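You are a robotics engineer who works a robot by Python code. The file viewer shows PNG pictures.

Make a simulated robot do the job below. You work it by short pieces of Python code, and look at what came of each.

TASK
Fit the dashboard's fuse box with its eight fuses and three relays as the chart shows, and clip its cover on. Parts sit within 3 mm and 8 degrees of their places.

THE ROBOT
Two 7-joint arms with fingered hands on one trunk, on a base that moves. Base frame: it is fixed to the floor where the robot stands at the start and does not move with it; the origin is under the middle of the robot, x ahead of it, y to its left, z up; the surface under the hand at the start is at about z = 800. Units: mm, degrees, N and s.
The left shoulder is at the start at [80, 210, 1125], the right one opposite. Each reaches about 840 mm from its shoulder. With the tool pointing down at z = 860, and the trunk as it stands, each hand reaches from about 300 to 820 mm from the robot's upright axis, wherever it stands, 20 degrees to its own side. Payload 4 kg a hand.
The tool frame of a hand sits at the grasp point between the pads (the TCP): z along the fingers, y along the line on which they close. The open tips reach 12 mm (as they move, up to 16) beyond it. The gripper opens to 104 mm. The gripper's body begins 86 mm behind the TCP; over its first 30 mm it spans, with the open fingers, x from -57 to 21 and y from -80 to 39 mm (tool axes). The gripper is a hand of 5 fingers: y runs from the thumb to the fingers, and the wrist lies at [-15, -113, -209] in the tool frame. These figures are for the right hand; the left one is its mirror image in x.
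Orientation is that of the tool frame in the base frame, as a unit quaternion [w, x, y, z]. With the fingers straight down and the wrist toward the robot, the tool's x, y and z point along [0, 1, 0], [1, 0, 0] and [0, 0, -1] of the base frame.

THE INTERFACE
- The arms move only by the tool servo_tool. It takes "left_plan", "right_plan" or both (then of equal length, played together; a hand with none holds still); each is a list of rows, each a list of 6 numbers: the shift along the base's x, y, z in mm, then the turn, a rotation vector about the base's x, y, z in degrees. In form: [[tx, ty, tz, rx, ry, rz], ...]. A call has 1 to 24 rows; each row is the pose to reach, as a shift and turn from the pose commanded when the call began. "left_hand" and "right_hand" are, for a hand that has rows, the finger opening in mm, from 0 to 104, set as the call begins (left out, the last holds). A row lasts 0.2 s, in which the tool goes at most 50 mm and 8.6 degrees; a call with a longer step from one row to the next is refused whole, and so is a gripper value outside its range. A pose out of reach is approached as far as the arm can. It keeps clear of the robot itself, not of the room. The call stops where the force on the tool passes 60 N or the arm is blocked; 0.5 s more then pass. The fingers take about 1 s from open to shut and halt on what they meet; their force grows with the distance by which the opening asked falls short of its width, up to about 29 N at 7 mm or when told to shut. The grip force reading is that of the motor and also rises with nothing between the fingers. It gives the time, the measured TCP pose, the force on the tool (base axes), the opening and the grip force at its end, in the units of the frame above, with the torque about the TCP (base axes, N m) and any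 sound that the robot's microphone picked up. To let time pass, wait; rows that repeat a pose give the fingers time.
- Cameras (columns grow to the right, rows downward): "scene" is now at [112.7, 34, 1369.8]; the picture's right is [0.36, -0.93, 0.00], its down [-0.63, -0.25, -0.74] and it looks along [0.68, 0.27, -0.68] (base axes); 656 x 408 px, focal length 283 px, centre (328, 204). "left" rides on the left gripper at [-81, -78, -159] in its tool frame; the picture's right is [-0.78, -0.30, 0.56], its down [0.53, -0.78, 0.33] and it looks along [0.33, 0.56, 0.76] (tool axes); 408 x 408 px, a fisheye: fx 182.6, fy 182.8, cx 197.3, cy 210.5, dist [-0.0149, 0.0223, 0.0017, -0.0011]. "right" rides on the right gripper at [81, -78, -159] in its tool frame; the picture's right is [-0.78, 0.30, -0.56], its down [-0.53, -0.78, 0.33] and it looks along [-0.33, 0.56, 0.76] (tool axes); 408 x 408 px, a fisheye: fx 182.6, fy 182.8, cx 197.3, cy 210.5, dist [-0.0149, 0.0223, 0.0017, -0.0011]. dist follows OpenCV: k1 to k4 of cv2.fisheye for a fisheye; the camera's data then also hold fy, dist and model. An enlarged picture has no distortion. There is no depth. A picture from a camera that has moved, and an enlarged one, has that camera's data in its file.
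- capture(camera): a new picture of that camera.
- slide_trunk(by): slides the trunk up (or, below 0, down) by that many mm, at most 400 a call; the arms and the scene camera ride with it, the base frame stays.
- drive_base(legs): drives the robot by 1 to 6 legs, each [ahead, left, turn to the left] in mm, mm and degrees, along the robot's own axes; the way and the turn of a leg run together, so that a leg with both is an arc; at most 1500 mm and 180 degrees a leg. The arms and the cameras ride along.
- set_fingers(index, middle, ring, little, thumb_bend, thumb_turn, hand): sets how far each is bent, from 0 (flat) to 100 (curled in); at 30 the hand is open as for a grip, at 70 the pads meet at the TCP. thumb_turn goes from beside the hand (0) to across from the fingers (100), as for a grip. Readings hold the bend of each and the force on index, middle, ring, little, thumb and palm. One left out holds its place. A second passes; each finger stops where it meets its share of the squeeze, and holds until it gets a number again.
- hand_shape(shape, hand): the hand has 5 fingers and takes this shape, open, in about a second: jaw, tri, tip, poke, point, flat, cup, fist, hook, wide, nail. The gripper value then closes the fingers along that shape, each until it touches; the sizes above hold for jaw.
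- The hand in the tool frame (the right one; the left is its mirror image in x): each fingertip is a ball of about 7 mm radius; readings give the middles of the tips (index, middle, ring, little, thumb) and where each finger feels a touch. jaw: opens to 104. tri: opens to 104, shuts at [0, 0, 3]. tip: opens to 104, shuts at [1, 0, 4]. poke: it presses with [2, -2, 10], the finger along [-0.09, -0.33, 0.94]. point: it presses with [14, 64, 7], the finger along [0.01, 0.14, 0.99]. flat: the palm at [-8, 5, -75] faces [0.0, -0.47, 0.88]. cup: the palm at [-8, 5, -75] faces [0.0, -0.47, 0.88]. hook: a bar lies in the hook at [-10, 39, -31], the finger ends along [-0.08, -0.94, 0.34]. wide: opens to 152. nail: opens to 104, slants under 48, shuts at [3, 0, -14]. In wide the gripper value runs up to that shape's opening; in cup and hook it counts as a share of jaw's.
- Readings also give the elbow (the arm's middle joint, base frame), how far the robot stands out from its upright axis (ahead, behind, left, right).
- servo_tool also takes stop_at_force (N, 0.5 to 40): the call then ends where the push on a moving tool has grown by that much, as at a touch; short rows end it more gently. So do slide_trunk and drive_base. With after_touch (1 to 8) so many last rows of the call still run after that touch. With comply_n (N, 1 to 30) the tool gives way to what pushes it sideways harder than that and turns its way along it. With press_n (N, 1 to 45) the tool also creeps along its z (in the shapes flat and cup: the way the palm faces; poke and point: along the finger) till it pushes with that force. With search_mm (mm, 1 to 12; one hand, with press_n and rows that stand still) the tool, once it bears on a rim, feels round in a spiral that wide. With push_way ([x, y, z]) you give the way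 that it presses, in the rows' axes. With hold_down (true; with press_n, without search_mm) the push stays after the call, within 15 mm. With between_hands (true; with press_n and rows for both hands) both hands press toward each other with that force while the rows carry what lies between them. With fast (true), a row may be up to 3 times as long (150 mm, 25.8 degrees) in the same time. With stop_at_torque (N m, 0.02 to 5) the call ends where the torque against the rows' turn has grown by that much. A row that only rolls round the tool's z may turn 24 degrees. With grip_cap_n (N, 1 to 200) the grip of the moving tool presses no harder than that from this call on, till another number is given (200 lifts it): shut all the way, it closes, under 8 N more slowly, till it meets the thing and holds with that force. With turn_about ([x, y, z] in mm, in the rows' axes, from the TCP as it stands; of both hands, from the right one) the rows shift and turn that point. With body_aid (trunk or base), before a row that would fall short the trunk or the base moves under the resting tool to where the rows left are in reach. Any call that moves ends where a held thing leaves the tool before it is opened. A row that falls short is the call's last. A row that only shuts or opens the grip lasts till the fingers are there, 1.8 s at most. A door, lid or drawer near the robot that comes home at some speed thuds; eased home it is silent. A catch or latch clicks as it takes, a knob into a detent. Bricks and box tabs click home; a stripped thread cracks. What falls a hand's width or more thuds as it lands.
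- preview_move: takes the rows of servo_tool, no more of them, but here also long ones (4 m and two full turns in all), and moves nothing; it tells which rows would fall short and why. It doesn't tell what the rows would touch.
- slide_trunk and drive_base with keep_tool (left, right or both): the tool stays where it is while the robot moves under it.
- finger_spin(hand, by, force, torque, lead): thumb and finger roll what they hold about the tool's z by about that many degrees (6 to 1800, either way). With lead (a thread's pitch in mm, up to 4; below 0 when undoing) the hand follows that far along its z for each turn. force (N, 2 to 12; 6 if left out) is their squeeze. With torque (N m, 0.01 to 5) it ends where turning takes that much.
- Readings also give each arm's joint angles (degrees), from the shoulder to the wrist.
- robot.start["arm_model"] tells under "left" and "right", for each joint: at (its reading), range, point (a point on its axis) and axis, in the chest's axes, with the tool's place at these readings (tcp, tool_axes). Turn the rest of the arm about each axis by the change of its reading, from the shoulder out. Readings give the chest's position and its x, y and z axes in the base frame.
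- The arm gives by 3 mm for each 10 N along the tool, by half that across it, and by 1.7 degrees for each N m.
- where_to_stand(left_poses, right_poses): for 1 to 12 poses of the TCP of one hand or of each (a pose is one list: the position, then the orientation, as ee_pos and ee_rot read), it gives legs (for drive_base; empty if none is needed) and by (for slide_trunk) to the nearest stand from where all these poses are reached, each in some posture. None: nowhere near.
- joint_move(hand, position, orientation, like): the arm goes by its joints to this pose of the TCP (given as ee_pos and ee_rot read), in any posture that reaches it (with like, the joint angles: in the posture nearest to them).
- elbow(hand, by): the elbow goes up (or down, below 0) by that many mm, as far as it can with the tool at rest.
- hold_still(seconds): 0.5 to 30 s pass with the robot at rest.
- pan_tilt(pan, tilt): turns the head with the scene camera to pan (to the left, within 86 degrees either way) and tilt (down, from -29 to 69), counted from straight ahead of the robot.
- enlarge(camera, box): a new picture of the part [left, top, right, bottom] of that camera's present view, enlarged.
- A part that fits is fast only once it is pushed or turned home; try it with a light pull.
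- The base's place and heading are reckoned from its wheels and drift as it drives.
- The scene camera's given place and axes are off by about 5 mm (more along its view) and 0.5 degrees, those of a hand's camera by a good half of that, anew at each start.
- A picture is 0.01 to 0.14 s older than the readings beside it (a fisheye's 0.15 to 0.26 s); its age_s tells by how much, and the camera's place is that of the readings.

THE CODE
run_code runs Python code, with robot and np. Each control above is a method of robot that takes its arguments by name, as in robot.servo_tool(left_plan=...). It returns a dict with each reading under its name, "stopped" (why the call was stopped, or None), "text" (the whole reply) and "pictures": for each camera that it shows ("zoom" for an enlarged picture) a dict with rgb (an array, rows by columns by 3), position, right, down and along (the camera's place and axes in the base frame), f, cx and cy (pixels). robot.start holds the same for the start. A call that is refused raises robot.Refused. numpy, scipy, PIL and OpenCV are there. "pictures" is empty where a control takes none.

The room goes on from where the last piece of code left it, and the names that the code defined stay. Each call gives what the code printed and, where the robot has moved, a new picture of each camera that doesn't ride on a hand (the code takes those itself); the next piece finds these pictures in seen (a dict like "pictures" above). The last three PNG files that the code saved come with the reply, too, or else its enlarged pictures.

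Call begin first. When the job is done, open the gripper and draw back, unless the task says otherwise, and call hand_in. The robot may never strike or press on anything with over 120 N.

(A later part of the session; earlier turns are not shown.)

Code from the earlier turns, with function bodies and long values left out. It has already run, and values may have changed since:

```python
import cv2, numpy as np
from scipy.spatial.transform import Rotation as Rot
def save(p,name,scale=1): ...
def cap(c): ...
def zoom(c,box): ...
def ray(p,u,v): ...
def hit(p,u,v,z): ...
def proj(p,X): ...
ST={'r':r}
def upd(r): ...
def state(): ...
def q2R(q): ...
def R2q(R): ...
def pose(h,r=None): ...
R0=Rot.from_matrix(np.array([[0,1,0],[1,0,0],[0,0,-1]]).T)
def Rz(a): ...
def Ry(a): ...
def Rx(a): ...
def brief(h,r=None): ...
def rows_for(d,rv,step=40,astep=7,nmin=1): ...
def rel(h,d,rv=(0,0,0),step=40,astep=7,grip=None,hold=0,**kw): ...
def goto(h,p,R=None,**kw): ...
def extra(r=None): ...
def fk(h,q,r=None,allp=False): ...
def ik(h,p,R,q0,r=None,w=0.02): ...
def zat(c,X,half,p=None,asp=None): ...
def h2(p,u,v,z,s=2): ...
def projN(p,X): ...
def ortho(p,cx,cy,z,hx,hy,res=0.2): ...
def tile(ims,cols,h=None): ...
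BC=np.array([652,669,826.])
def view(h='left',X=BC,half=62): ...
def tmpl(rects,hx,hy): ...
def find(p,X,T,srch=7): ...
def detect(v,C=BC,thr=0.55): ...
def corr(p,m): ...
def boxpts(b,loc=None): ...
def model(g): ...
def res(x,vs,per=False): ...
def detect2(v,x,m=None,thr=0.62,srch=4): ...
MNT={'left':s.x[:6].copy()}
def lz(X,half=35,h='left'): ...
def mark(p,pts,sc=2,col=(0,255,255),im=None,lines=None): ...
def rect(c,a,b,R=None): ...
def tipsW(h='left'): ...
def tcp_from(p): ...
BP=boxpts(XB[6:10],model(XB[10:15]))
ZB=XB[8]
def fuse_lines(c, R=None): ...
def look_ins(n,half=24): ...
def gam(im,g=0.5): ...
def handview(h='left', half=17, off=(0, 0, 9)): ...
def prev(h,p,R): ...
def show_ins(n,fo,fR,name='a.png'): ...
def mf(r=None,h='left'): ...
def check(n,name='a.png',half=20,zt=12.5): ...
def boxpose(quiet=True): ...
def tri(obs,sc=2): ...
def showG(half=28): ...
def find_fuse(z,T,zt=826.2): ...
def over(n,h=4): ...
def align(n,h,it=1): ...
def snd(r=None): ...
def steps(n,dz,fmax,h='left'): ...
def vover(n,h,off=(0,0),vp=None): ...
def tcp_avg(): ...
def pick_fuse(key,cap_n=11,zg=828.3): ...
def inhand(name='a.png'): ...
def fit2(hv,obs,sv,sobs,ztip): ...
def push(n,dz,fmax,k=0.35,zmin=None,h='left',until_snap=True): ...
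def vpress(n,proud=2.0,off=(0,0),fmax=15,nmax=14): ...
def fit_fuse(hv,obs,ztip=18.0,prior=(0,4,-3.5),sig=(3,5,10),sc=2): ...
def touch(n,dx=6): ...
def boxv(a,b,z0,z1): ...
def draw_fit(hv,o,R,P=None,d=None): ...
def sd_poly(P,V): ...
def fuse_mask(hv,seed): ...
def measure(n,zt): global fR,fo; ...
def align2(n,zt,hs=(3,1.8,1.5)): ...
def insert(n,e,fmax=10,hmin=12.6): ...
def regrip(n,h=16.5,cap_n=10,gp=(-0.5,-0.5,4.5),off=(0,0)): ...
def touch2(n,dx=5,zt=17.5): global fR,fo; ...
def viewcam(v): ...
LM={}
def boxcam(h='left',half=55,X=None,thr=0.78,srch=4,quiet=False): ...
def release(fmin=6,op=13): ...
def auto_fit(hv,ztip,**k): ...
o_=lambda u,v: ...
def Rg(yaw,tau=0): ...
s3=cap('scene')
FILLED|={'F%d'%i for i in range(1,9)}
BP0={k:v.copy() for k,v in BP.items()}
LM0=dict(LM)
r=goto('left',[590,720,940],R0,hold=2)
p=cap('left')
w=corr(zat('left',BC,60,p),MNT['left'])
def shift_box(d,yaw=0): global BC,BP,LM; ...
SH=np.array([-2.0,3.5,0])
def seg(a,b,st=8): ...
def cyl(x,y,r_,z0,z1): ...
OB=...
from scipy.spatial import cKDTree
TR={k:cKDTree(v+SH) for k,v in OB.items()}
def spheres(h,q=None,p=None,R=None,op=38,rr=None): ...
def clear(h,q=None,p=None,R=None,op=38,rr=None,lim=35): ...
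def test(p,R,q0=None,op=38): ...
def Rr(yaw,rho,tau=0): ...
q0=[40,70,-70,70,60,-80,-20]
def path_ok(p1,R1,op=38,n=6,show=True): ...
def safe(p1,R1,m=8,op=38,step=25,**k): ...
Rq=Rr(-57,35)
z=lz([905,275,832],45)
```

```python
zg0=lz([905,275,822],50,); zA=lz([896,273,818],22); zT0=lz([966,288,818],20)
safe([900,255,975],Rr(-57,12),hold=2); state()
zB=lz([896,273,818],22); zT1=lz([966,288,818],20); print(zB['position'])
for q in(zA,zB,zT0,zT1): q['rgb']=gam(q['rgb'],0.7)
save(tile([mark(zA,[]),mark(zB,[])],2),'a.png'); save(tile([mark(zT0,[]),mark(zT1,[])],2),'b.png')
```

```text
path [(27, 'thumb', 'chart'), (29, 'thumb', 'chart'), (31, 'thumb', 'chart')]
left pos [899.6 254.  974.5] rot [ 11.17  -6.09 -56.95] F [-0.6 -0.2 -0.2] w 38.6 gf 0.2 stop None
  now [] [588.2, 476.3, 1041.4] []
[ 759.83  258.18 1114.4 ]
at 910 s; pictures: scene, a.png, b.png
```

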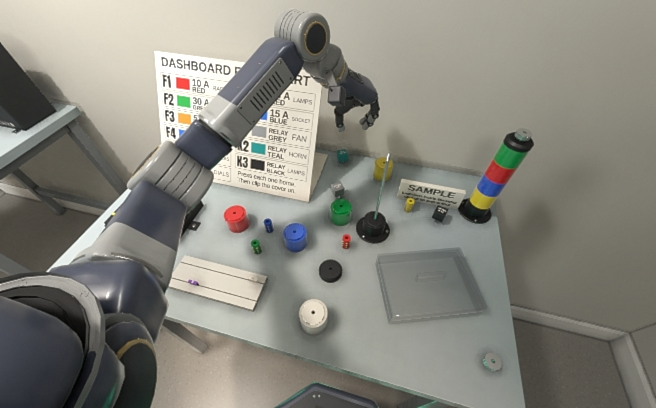

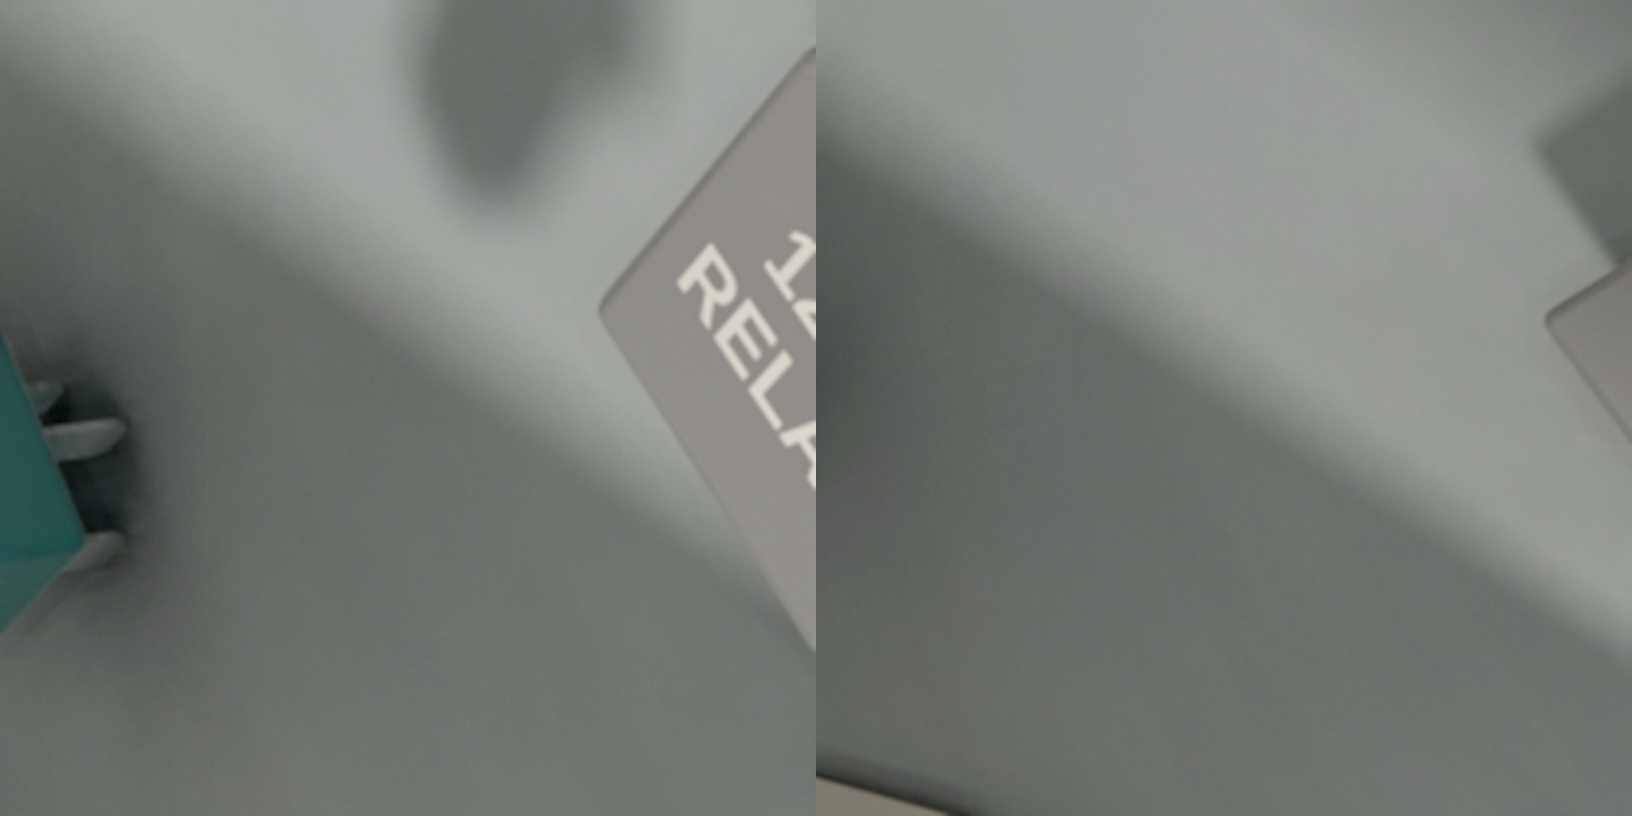

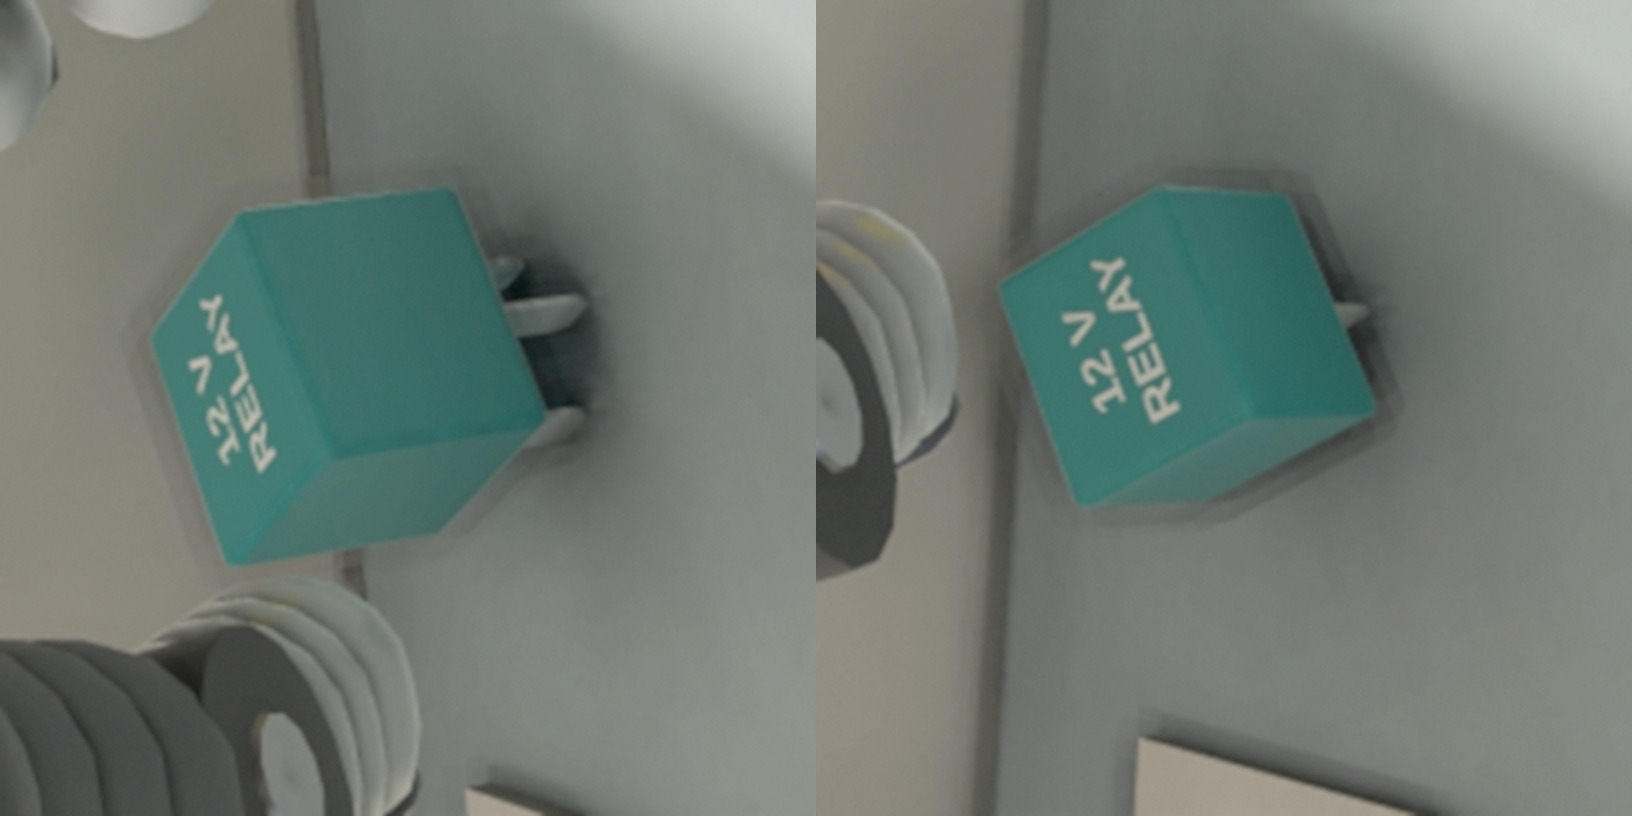

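```python
s4=cap('scene'); print('now',hit(s4,337,187,830),'before',hit(s4,342,170,830),'894s',hit(s3,283,65,830))
zs=zat('scene',[860,270,820],34,s4); save(zs,'a.png',2)
zB=lz([850,273,818],35); zB['rgb']=gam(zB['rgb'],0.7); save(tile([mark(zg0,[]),mark(zB,[])],2),'b.png')
T={}
for k,(a,b) in dict(tfr=((152,336),(1001,288)),tnr=((242,210),(1163,186)),tnl=((333,454),(1250,420)),tfl=((230,566),(1084,507)),bnr=((455,188),(1287,196)),bnl=((547,418),(1376,411)),plate=((468,788),(1140,738)),pin=((586,308),(1368,312))).items():
    T[k],e_=tri([(zT0,a),(zT1,o_(*b))]); print(k,T[k],round(e_,2))
print('edge',h2(zT0,328,150,800),h2(zT1,1040-816,150,800),'wall line',h2(zT0,305,150,800),h2(zT1,1015-816,150,800))
```

```text
now [830.21 270.12 830.  ] before [893.64 271.84 830.  ] 894s [888.87 267.51 830.  ]
tfr [979.45 284.94 835.74] 0.42
tnr [958.57 271.79 835.53] 0.52
tnl [946.61 293.85 834.8 ] 0.2
tfl [965.95 305.93 836.2 ] 0.37
bnr [958.49 272.2  811.88] 0.47
bnl [945.72 293.46 812.16] 0.34
plate [980.43 335.59 803.19] 0.5
pin [954.15 284.61 800.94] 0.77
edge [1003.17  270.43  800.  ] [1002.93  270.46  800.  ] wall line [1008.41  270.46  800.  ] [1006.89  270.84  800.  ]
at 910 s; pictures: a.png, b.png
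```

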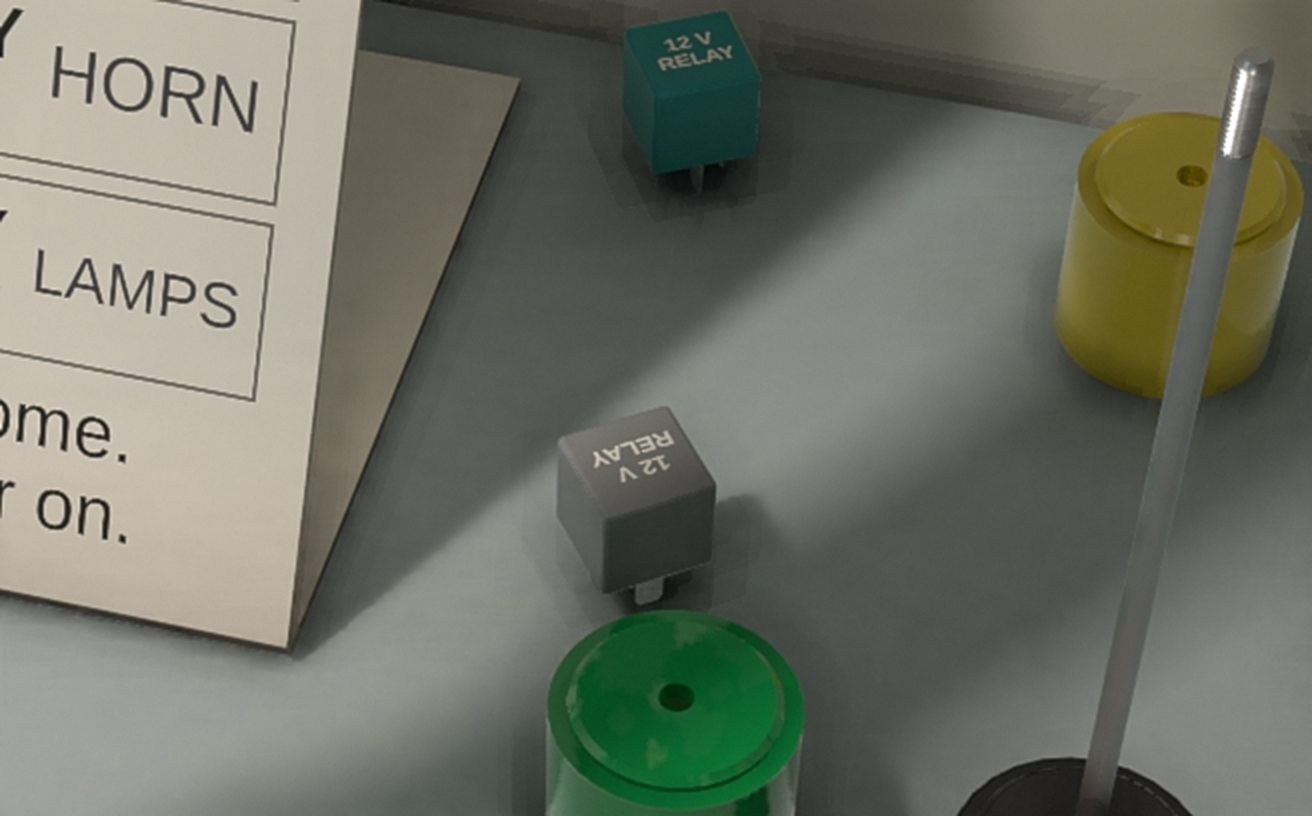

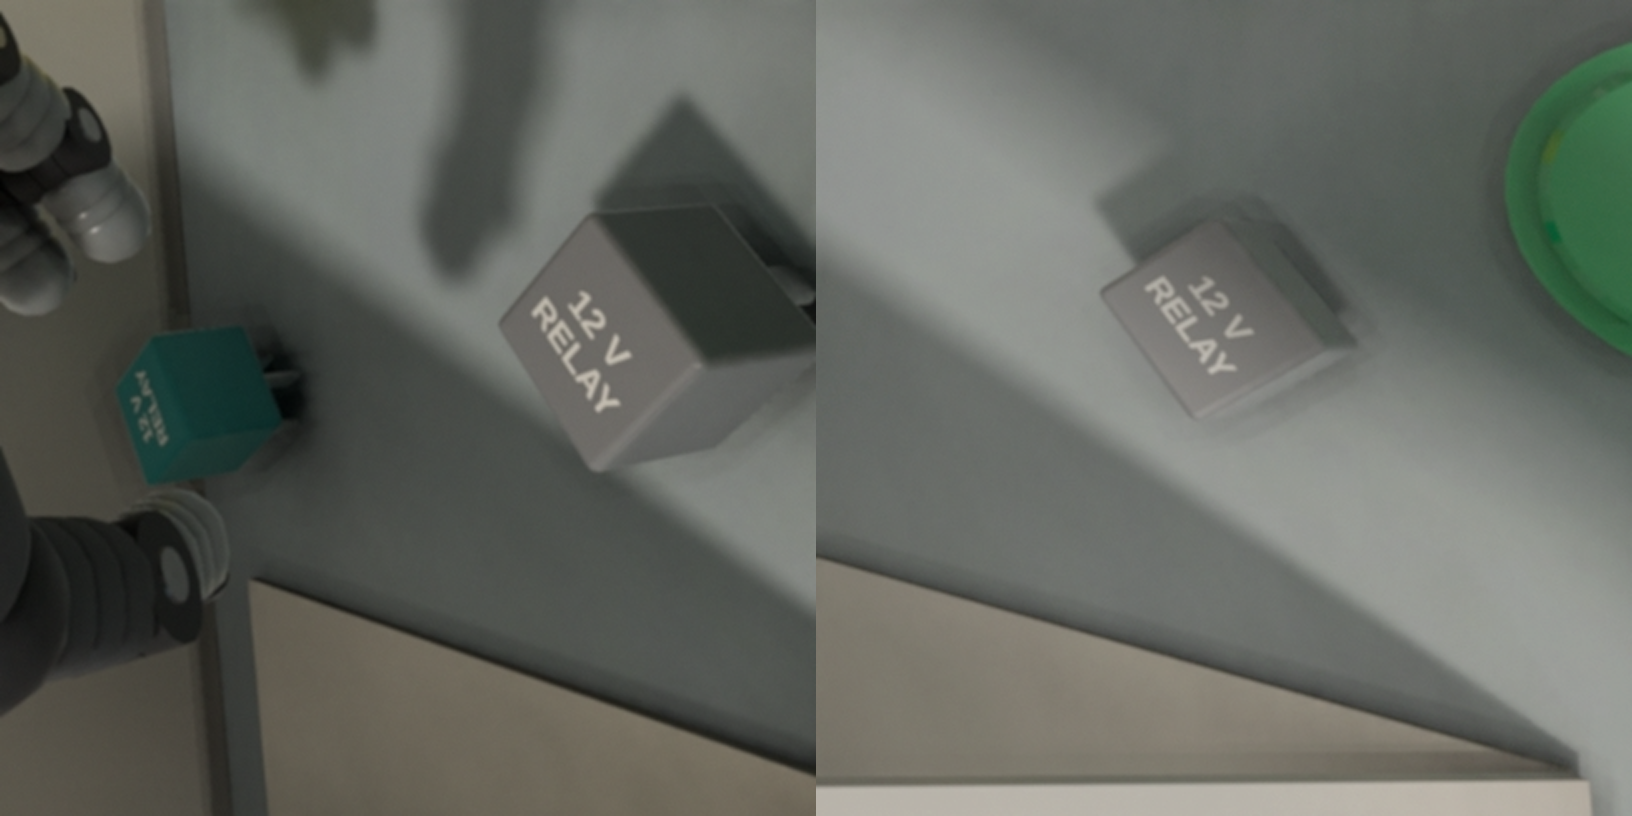

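```python
P=np.array([tri([(zg0,a),(zB,o_(*b))])[0] for a,b in(((498,323),(1100,293)),((594,213),(1222,213)),((702,363),(1322,338)),((597,472),(1198,420)))]); print(P,P.mean(0))
def sq(P):
    c=P.mean(0); an=np.array([np.degrees(np.arctan2(*(P[i]-P[i-1])[[1,0]])) for i in range(4)])
    a=np.degrees(np.angle(np.exp(4j*np.radians(an)).sum()))/4
    return c,a,np.mean([np.linalg.norm(P[i]-P[i-1]) for i in range(4)])
cg,ag,sg=sq(P); print(cg,ag,sg)
print('chart BR',h2(zB,1588-816,782,803.5),'glens edge',h2(zB,1506-816,190,841))
q0=ST['r']['left_joint angles']
for yaw,rho,tau in((ag-90,35,0),(ag-90,28,0),(ag-90,20,0),(ag-90,12,0),(ag-90,28,-5)): print('grey',yaw,rho,tau); test([cg[0],cg[1],828],Rr(yaw,rho,tau),q0)
```

```text
[[849.4  267.65 836.67]
 [829.33 252.1  836.65]
 [815.19 271.33 836.65]
 [833.83 287.27 836.53]] [831.94 269.59 836.63]
[831.94 269.59 836.63] 38.264433737040754 24.71044422372836
chart BR [788.65 335.37 803.5 ] glens edge [789.84 244.89 841.  ]
grey -51.735566262959246 35 0
[ 37.  47. -72.  95.  22. -64. -17.] 0 elbow [486. 501. 907.] [(20, 'thenar', 'glens'), (21, 'thumb', 'glens'), (30, 'palm', 'glens'), (30, 'thumb', 'chart')]
grey -51.735566262959246 28 0
[ 37.  50. -69.  92.  32. -66. -19.] 0 elbow [494. 504. 916.] [(25, 'thumb', 'glens'), (26, 'thenar', 'glens'), (28, 'thumb', 'chart')]
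grey -51.735566262959246 20 0
[ 36.  52. -65.  88.  42. -67. -21.] 0 elbow [502. 505. 925.] [(27, 'thumb', 'chart'), (28, 'thumb', 'glens'), (32, 'thenar', 'glens')]
grey -51.735566262959246 12 0
[ 35.  54. -62.  83.  51. -69. -23.] 0 elbow [510. 505. 932.] [(25, 'thumb', 'chart'), (29, 'thenar', 'chart'), (32, 'neck', 'chart'), (32, 'thumb', 'glens')]
grey -51.735566262959246 28 -5
[ 33.  54. -70.  90.  32. -70. -14.] 0 elbow [513. 501. 932.] [(23, 'thumb', 'glens'), (27, 'thenar', 'glens'), (31, 'thumb', 'chart')]
at 910 s; pictures: none, as the robot has not moved
```

```python
Rq=Rr(ag-90,15); MID=np.array([0,0,4.])
safe([cg[0],cg[1]-10,920],Rq); safe(np.array([cg[0],cg[1],862])-Rq.apply(MID),Rq,hold=3)
def top_view(c,zt=836.0,name='a.png',a=None,half=32):
    state(); p=cap('left'); t,R=tcp_from(p); z=corr(zat('left',[c[0],c[1],zt-5],half,p),MNT['left'])
    o=gam(ortho(z,c[0],c[1],zt,25,25,0.0625),0.7)
    if a is not None:
        pts=[np.array([400,400])-Rz(a).apply([sx*12.4,sy*12.4,0])[[1,0]]/0.0625 for sx,sy in((1,1),(1,-1),(-1,-1),(-1,1))]
        cv2.polylines(o,[np.array(pts,np.int32)],True,(0,255,255),1,cv2.LINE_AA)
    z['rgb']=gam(z['rgb'],0.7); save(tile([o,mark(z,[])],2),name); g=t+R.apply(MID); print('grip point',g,'minus centre',g[:2]-c[:2]); return g
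g=top_view(cg,a=ag)
```

```text
path []
left pos [832.3 261.4 920. ] rot [ 13.62  -6.56 -51.2 ] F [-0.4  0.4  0. ] w 38.6 gf 0.0 stop None
  now [] [544.8, 512.6, 982.6] []
  path [(32, 'thumb', 'chart')]
left pos [830.  268.7 865.8] rot [ 14.03  -6.81 -51.18] F [ 0.2 -0.8  0.1] w 38.6 gf 0.0 stop None
  now [(35, 'thumb', 'glens')] [520.5, 510.9, 949.1] []
grip point [832.1  269.13 862.54] minus centre [ 0.16 -0.45]
at 913 s; pictures: scene, a.png
```

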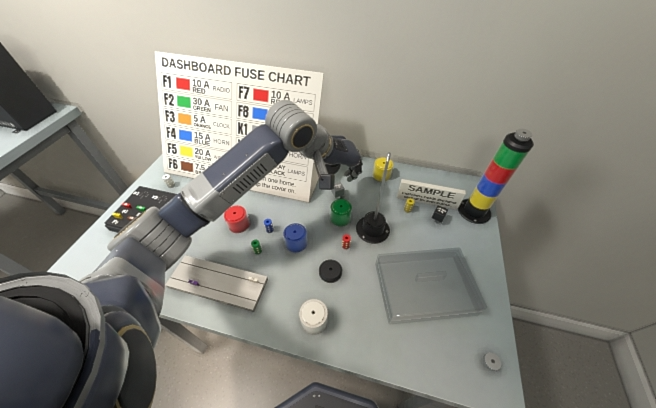

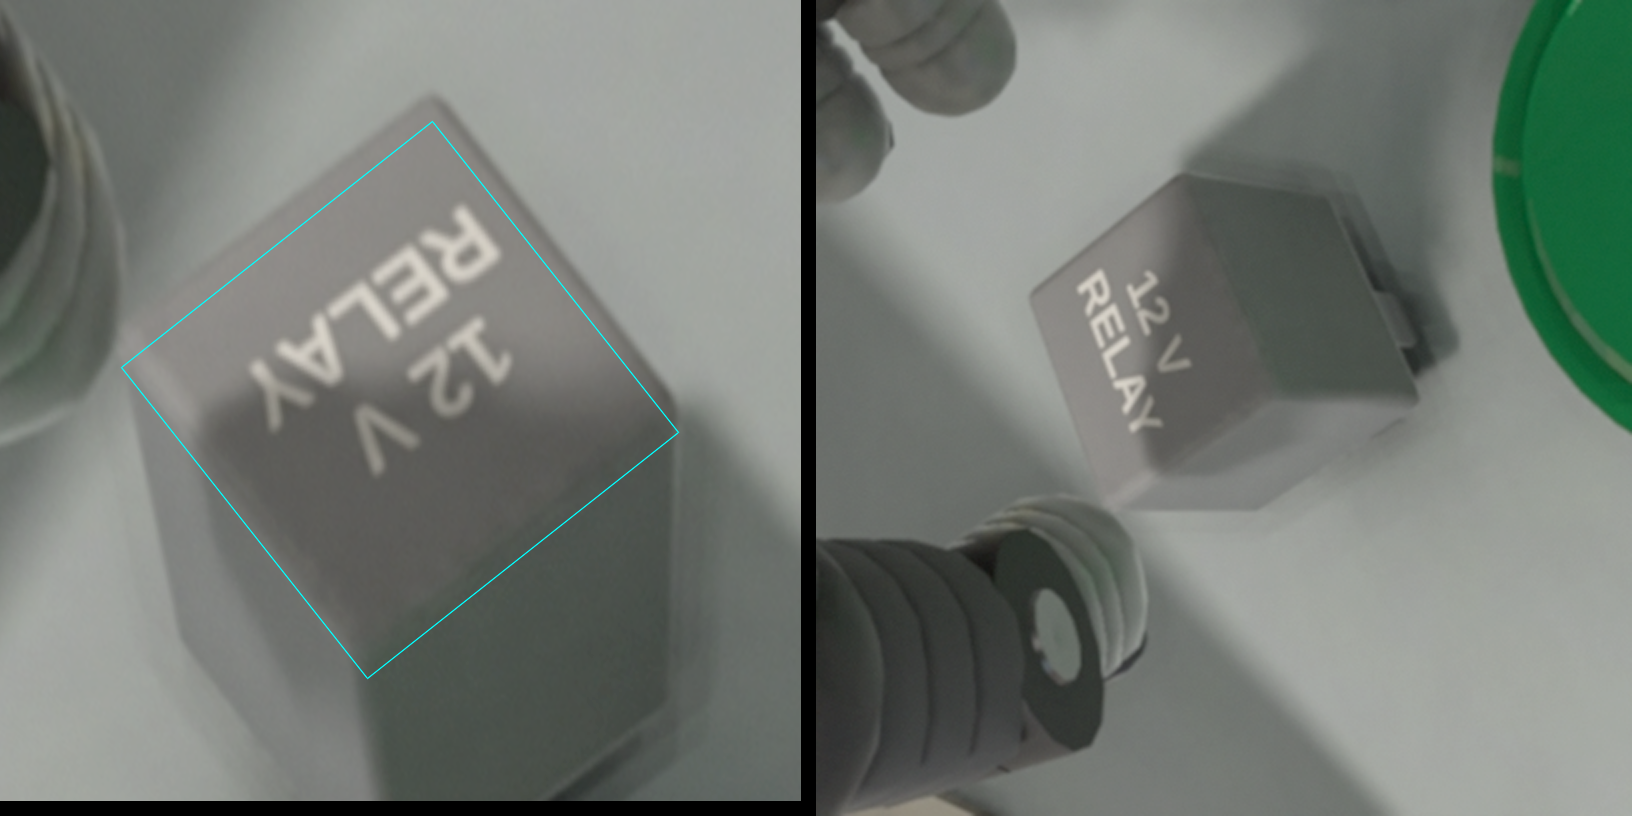

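```python
r=rel('left',[1.4,0.5,0]); r=rel('left',[0,0,827-g[2]],step=5,hold=3,stop_at_force=4); brief('left'); print(snd())
assert not r['stopped']
state(); z0=lz([cg[0],cg[1],825],30)
r=rel('left',[0,0,0],grip=0,hold=7,grip_cap_n=10); print(r['left_gripper_width'],r['left_finger forces'],r['left_fingertips'],mf())
r=rel('left',[0,0,15],step=4,hold=3); print(r['left_gripper_width'],r['left_finger forces'],mf()); state()
z1=lz([cg[0],cg[1],840],30)
for q in(z0,z1): q['rgb']=gam(q['rgb'],0.7)
save(tile([mark(z0,[]),mark(z1,[])],2),'a.png')
```

```text
left pos [831.5 266.4 830.6] rot [ 14.03  -6.81 -51.18] F [0.1 0.1 0.2] w 38.6 gf 0.1 stop None
[]
21.7 [4.5, 5.1, 0.0, 0.0, 9.4, 0.0] [[-8.0, 15.7, 4.4], [9.1, 16.0, 3.9], [25.3, -5.9, -64.2], [36.5, -7.2, -69.5], [0.1, -19.6, 3.2]] [-0.18 -0.03  0.12]
21.7 [4.3, 4.9, 0.0, 0.1, 9.4, 0.0] [ 0.09 -0.04 -0.25]
at 921 s; pictures: scene, a.png
```

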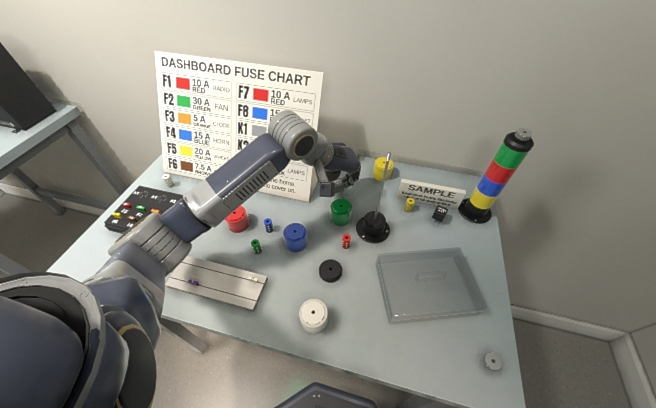

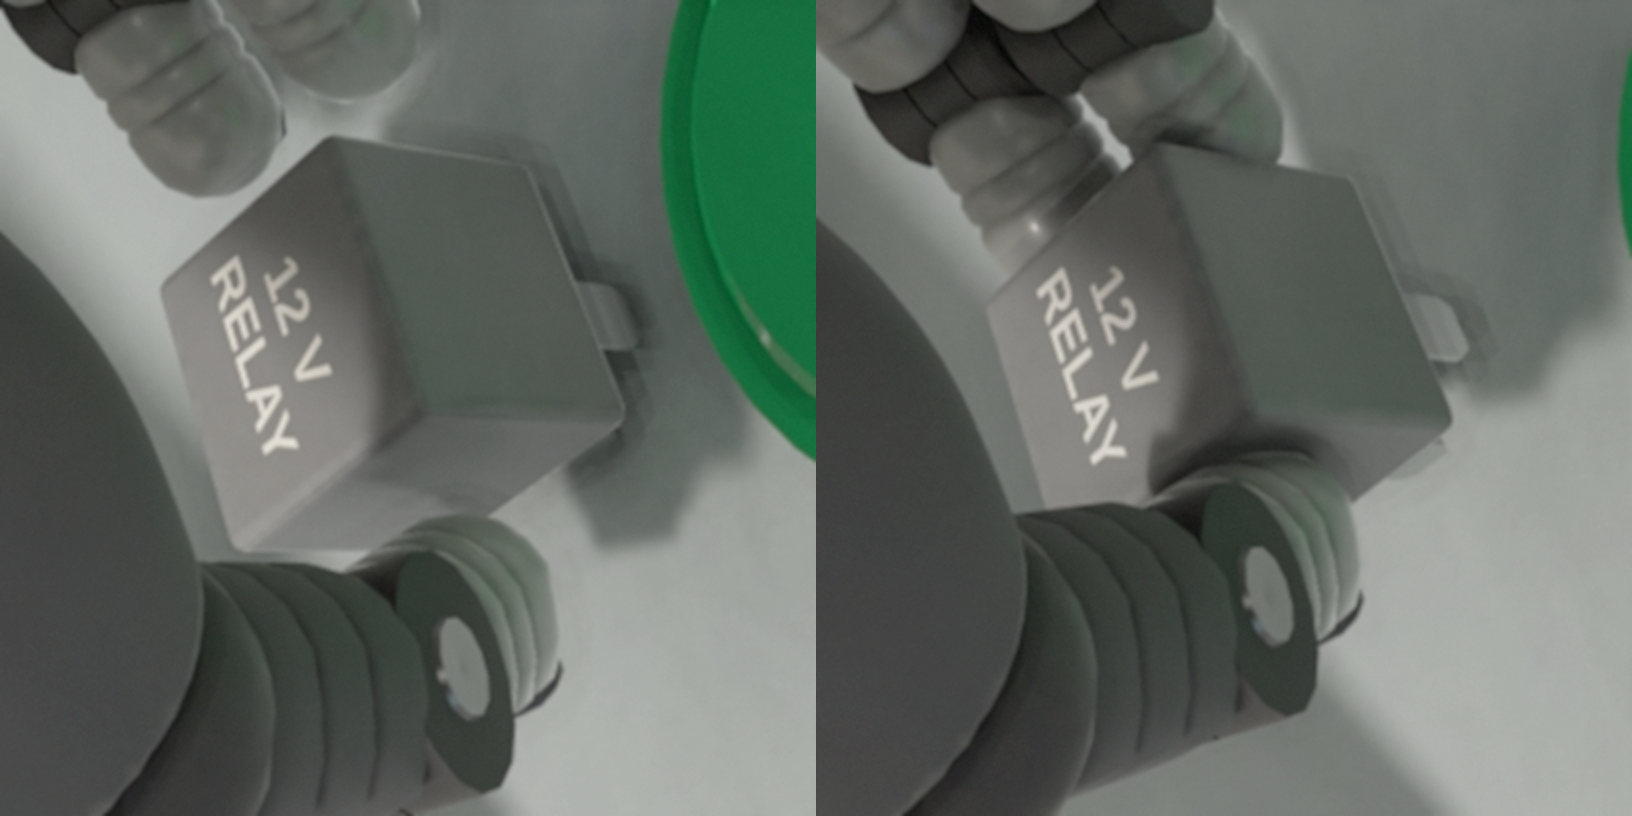

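```python
import inspect
print(pose('left'))
```

```text
(array([832.3, 267.1, 846. ]), Rotation.from_matrix(array([[ 0.76,  0.62,  0.2 ],
                            [ 0.6 , -0.78,  0.16],
                            [ 0.26,  0.  , -0.97]])))
at 921 s; pictures: none, as the robot has not moved
```

```python
r=state(); print(r['text'] if 'text' in r else r)
s=cap('scene'); l=cap('left')
from PIL import Image
Image.fromarray(cv2.resize(s['rgb'],None,fx=2,fy=2,interpolation=cv2.INTER_CUBIC)).save('s.png')
Image.fromarray(cv2.resize(l['rgb'],None,fx=2,fy=2,interpolation=cv2.INTER_CUBIC)).save('l.png')
print(list(TR.keys()))
```

```text
t: 921.7
left_ee_pos: [832.3, 267.2, 846.0]
left_ee_rot: [-0.043, 0.936, 0.327, 0.124]
left_force: [0.1, -0.1, -0.2]
left_mean force: [0.05, -0.28, -0.26]
left_moment: [0.0, -0.04, -0.02]
left_gripper_width: 21.7
left_finger_force: 10.0
left_shape: tri
left_bend: [63.0, 63.0, 100.0, 100.0, 60.0, 100.0]
left_finger forces: [4.5, 5.0, 0.1, 0.0, 9.4, 0.0]
left_fingertips: [[-8.0, 15.7, 4.4], [9.1, 16.0, 3.9], [24.6, -4.5, -64.8], [36.4, -5.6, -71.0], [0.1, -19.6, 3.2]]
left_touch: [[-7.8, 11.0, 3.7], [7.3, 11.5, 3.8], -, -, [-0.4, -15.4, 3.0]]
left_joint angles: [35.3, 56.6, -64.3, 86.5, 49.6, -69.5, -19.5]
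left_elbow: [513.1, 512.7, 943.3]
right_ee_pos: [661.1, -254.6, 1100.4]
right_ee_rot: [0.212, 0.676, 0.674, 0.211]
right_force: [0.0, -0.6, 0.6]
right_mean force: [0.15, -0.17, -0.35]
right_moment: [-0.04, -0.02, 0.0]
right_gripper_width: 103.9
right_finger_force: 0.1
right_shape: jaw
right_bend: [30.0, 30.0, 30.0, 30.0, 30.0, 97.0]
right_finger forces: [0.0, 0.0, 0.0, 0.0, 0.0, 0.0]
right_fingertips: [[6.1, 58.3, 3.5], [-10.5, 58.6, 3.6], [-27.2, 59.5, -0.2], [-43.1, 57.2, -18.6], [-0.7, -58.6, 2.1]]
right_joint angles: [97.1, 62.9, -41.5, 121.7, 76.0, -72.3, 6.5]
right_elbow: [277.1, -315.8, 966.8]
trunk travel left (down, up): [-491.0, 349.0]
robot x, y, heading: [242.2, 145.0, -0.3]
stands out: [633.0, 270.0, 443.0, 534.0]
chest position: [246.1, 145.9, 1114.9]
chest axes: [[1.0, -0.0033, -0.0021], [0.0033, 1.0, 0.0007], [0.0021, -0.0007, 1.0]]
head pan, tilt: [15.0, 50.1]
['rod', 'chart', 'tower', 'wall', 'glens', 'ylens', 'sign', 'ylamp', 'wlamp', 'rlens', 'blens', 'base']
at 922 s; pictures: scene, s.png, l.png
```

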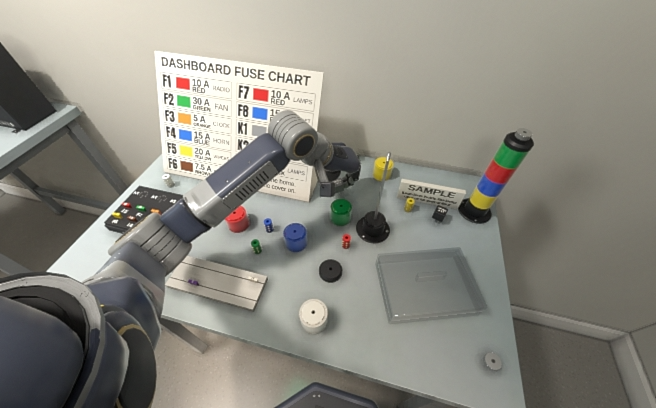

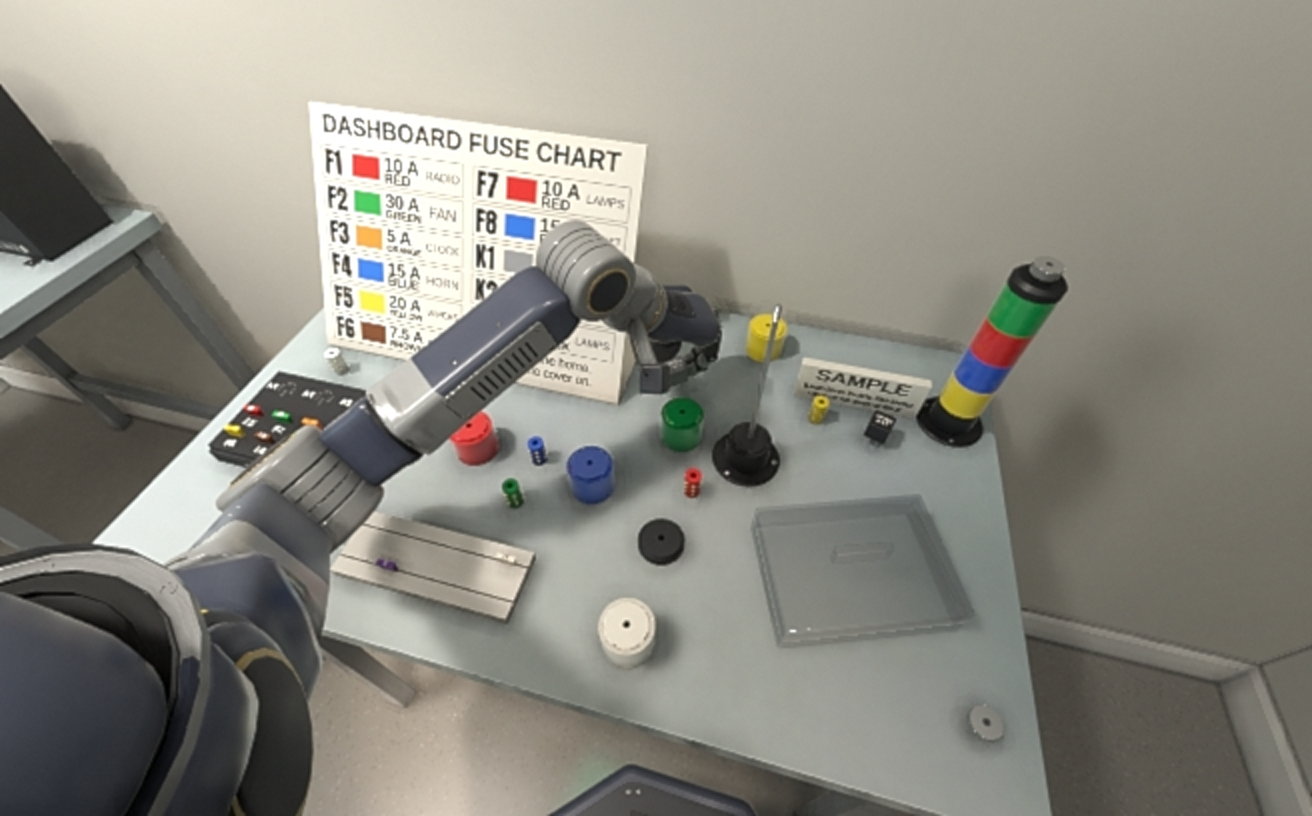

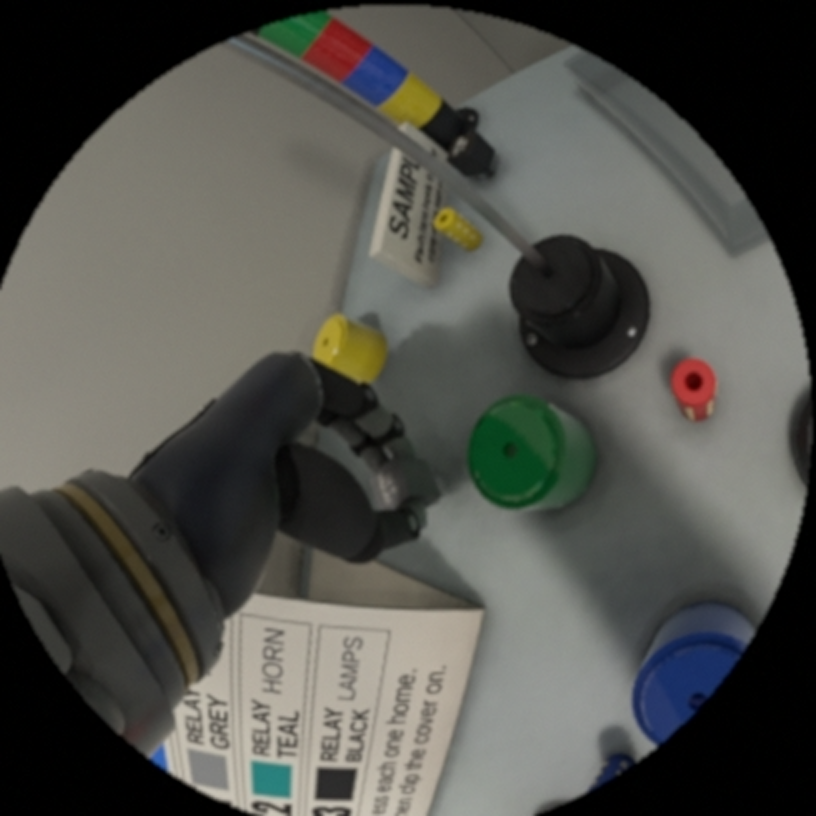

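```python
print(Rq.as_quat(), (Rq*pose('left')[1].inv()).as_rotvec(degrees=True))
p0,_=pose('left')
for p,R in (([832,264,900],Rq),([830,262,920],Rq),([800,275,920],Rq),([690,400,945],Rr(-57,30)),([640,520,950],Rr(-30,15))):
    print(p); test(p,R,op=25)
```

```text
[ 0.94  0.32  0.12 -0.04] [-0.02  0.08 -0.25]
[832, 264, 900]
[ 33.  63. -60.  87.  54. -75. -18.] 0 elbow [535. 513. 971.] []
[830, 262, 920]
[ 33.  66. -59.  88.  56. -78. -16.] 0 elbow [542. 513. 982.] []
[800, 275, 920]
[ 38.  63. -60.  95.  56. -80. -15.] 0 elbow [522. 528. 971.] []
[690, 400, 945]
[ 72.  53. -60. 124.  61. -86. -36.] 0 elbow [379. 583. 929.] []
[640, 520, 950]
[  84.   53.  -48.  118.   66. -100.  -27.] 0 elbow [336. 584. 923.] []
at 922 s; pictures: none, as the robot has not moved
```

```python
for p,R in (([832,264,900],Rq),([815,270,920],Rq),([690,400,945],Rr(-55,22)),([620,520,950],Rr(-35,15))):
    safe(p,R,op=25)
    print(ST['r']['left_gripper_width'],ST['r']['left_finger forces'])
state()
z=handview(half=30,off=(0,0,10)); z['rgb']=gam(z['rgb'],0.7); save(mark(z,[]),'a.png')
l=cap('left'); save(mark(l,[]),'l.png')
```

```text
path [(34, 'thumb', 'glens')]
left pos [832.2 265.4 900.1] rot [ 14.04  -6.81 -51.8 ] F [0.6 0.  0.5] w 21.7 gf 10.1 stop None
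  now [] [536.6, 517.8, 970.0] []
21.7 [4.4, 5.0, 0.0, 0.0, 9.4, 0.0]
  path []
left pos [815.6 269.2 918.6] rot [ 14.04  -6.64 -51.18] F [-0.2 -0.2 -0.6] w 21.7 gf 9.8 stop None
  now [] [532.0, 518.9, 978.6] []
21.7 [4.4, 5.0, 0.0, 0.0, 9.4, 0.1]
  path []
left pos [689.6 400.  946.6] rot [ 20.17 -11.19 -54.41] F [-0.8  0.8 -0.5] w 21.5 gf 10.3 stop None
  now [] [395.2, 588.4, 936.1] []
21.5 [4.1, 4.7, 0.0, 0.0, 8.8, 0.1]
  path []
left pos [620.7 519.3 949.8] rot [ 14.28  -4.21 -34.66] F [-0.1 -0.3 -0.8] w 21.4 gf 10.0 stop None
  now [] [314.4, 588.6, 924.8] []
21.4 [4.0, 4.7, 0.0, 0.0, 8.8, 0.1]
at 928 s; pictures: scene, a.png, l.png
```

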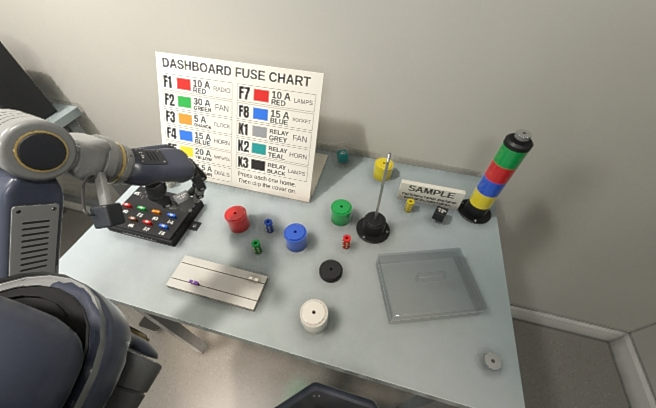

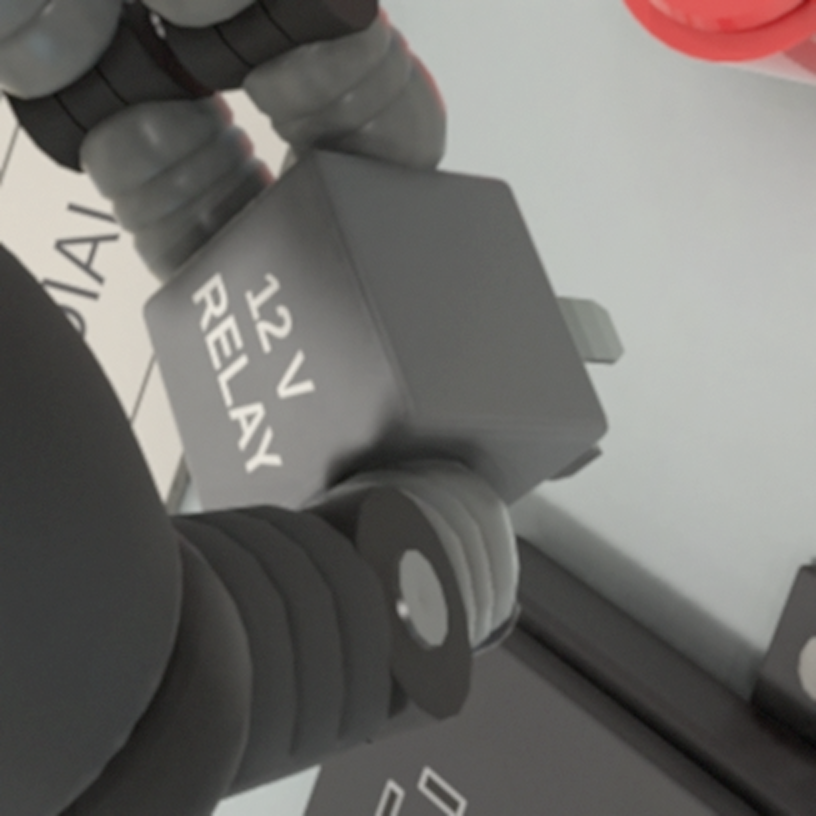

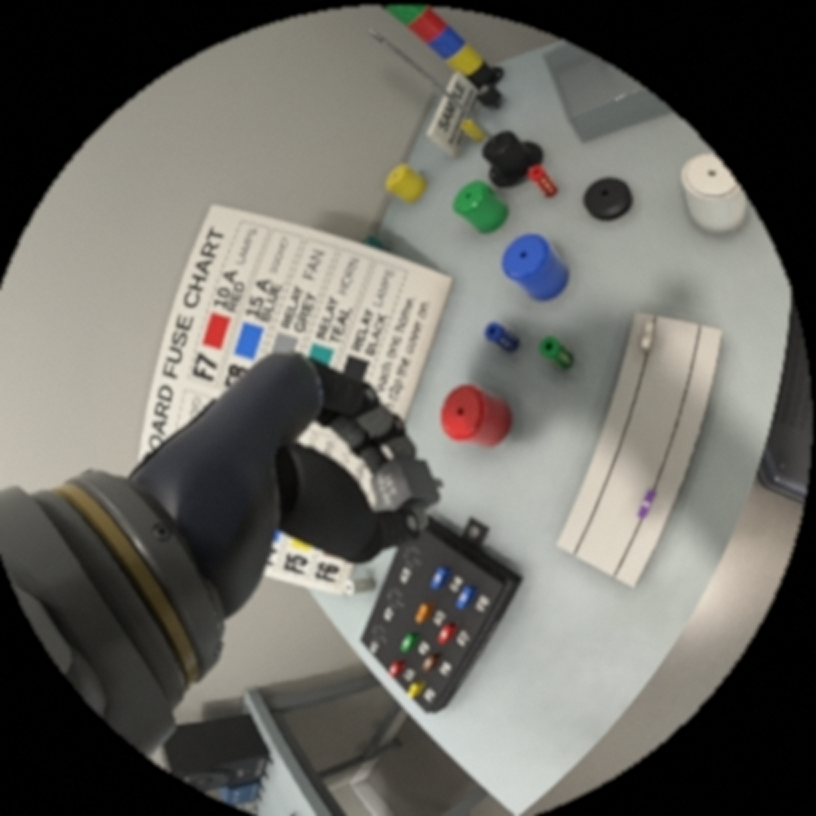

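```python
zt=handview(half=24,off=(-2,-2,9)); zg=dict(zt); zg['rgb']=gam(zt['rgb'],0.7)
im=mark(zg,[],sc=3); save(im,'a.png')
for yaw in (90,):
  for rho in (15,):
    for q0 in (None,[60,40,-20,80,0,-60,0],[40,30,0,70,-30,-50,20]):
        test([683,725,875],Rr(yaw,rho),q0,op=25)
print(robot.start['arm_model']['left'])
```

```text
[  61.   66.  -59.   68.   13. -111.   66.] 0 elbow [438. 601. 985.] []
[  43.   53.  -19.   68.  -25. -109.   44.] 0 elbow [486. 517. 921.] []
[  30.   52.    5.   68.  -43. -103.   35.] 0 elbow [518. 466. 915.] []
{'at': [86.61, 74.23, -29.14, 107.05, 81.6, -115.3, 5.23], 'range': [[-107.0, 107.0], [-66.0, 124.0], [-147.0, 147.0], [2.0, 147.0], [-164.0, 164.0], [-115.0, 115.0], [-172.0, 172.0]], 'point': [[77.6, 207.7, 70.7], [77.7, 207.8, 0.7], [82.9, 294.3, -23.6], [85.0, 492.0, -97.1], [125.1, 464.3, -12.0], [218.9, 447.1, 168.3], [261.1, 447.2, 112.5]], 'axis': [[-0.002, -0.002, 1.0], [0.9983, -0.0591, 0.0019], [-0.0574, -0.9612, 0.2697], [0.865, -0.1828, -0.4672], [-0.4597, 0.0845, -0.8841], [-0.0725, -0.9957, -0.0575], [-0.6037, -0.002, 0.7972]], 'slides': [False, False, False, False, False, False, False], 'tcp': [332.8, 432.6, -40.6], 'tool_axes': [[-0.0001, 1.0, 0.0025], [1.0, 0.0001, 0.0024], [0.0024, 0.0025, -1.0]]}
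at 928 s; pictures: a.png
```

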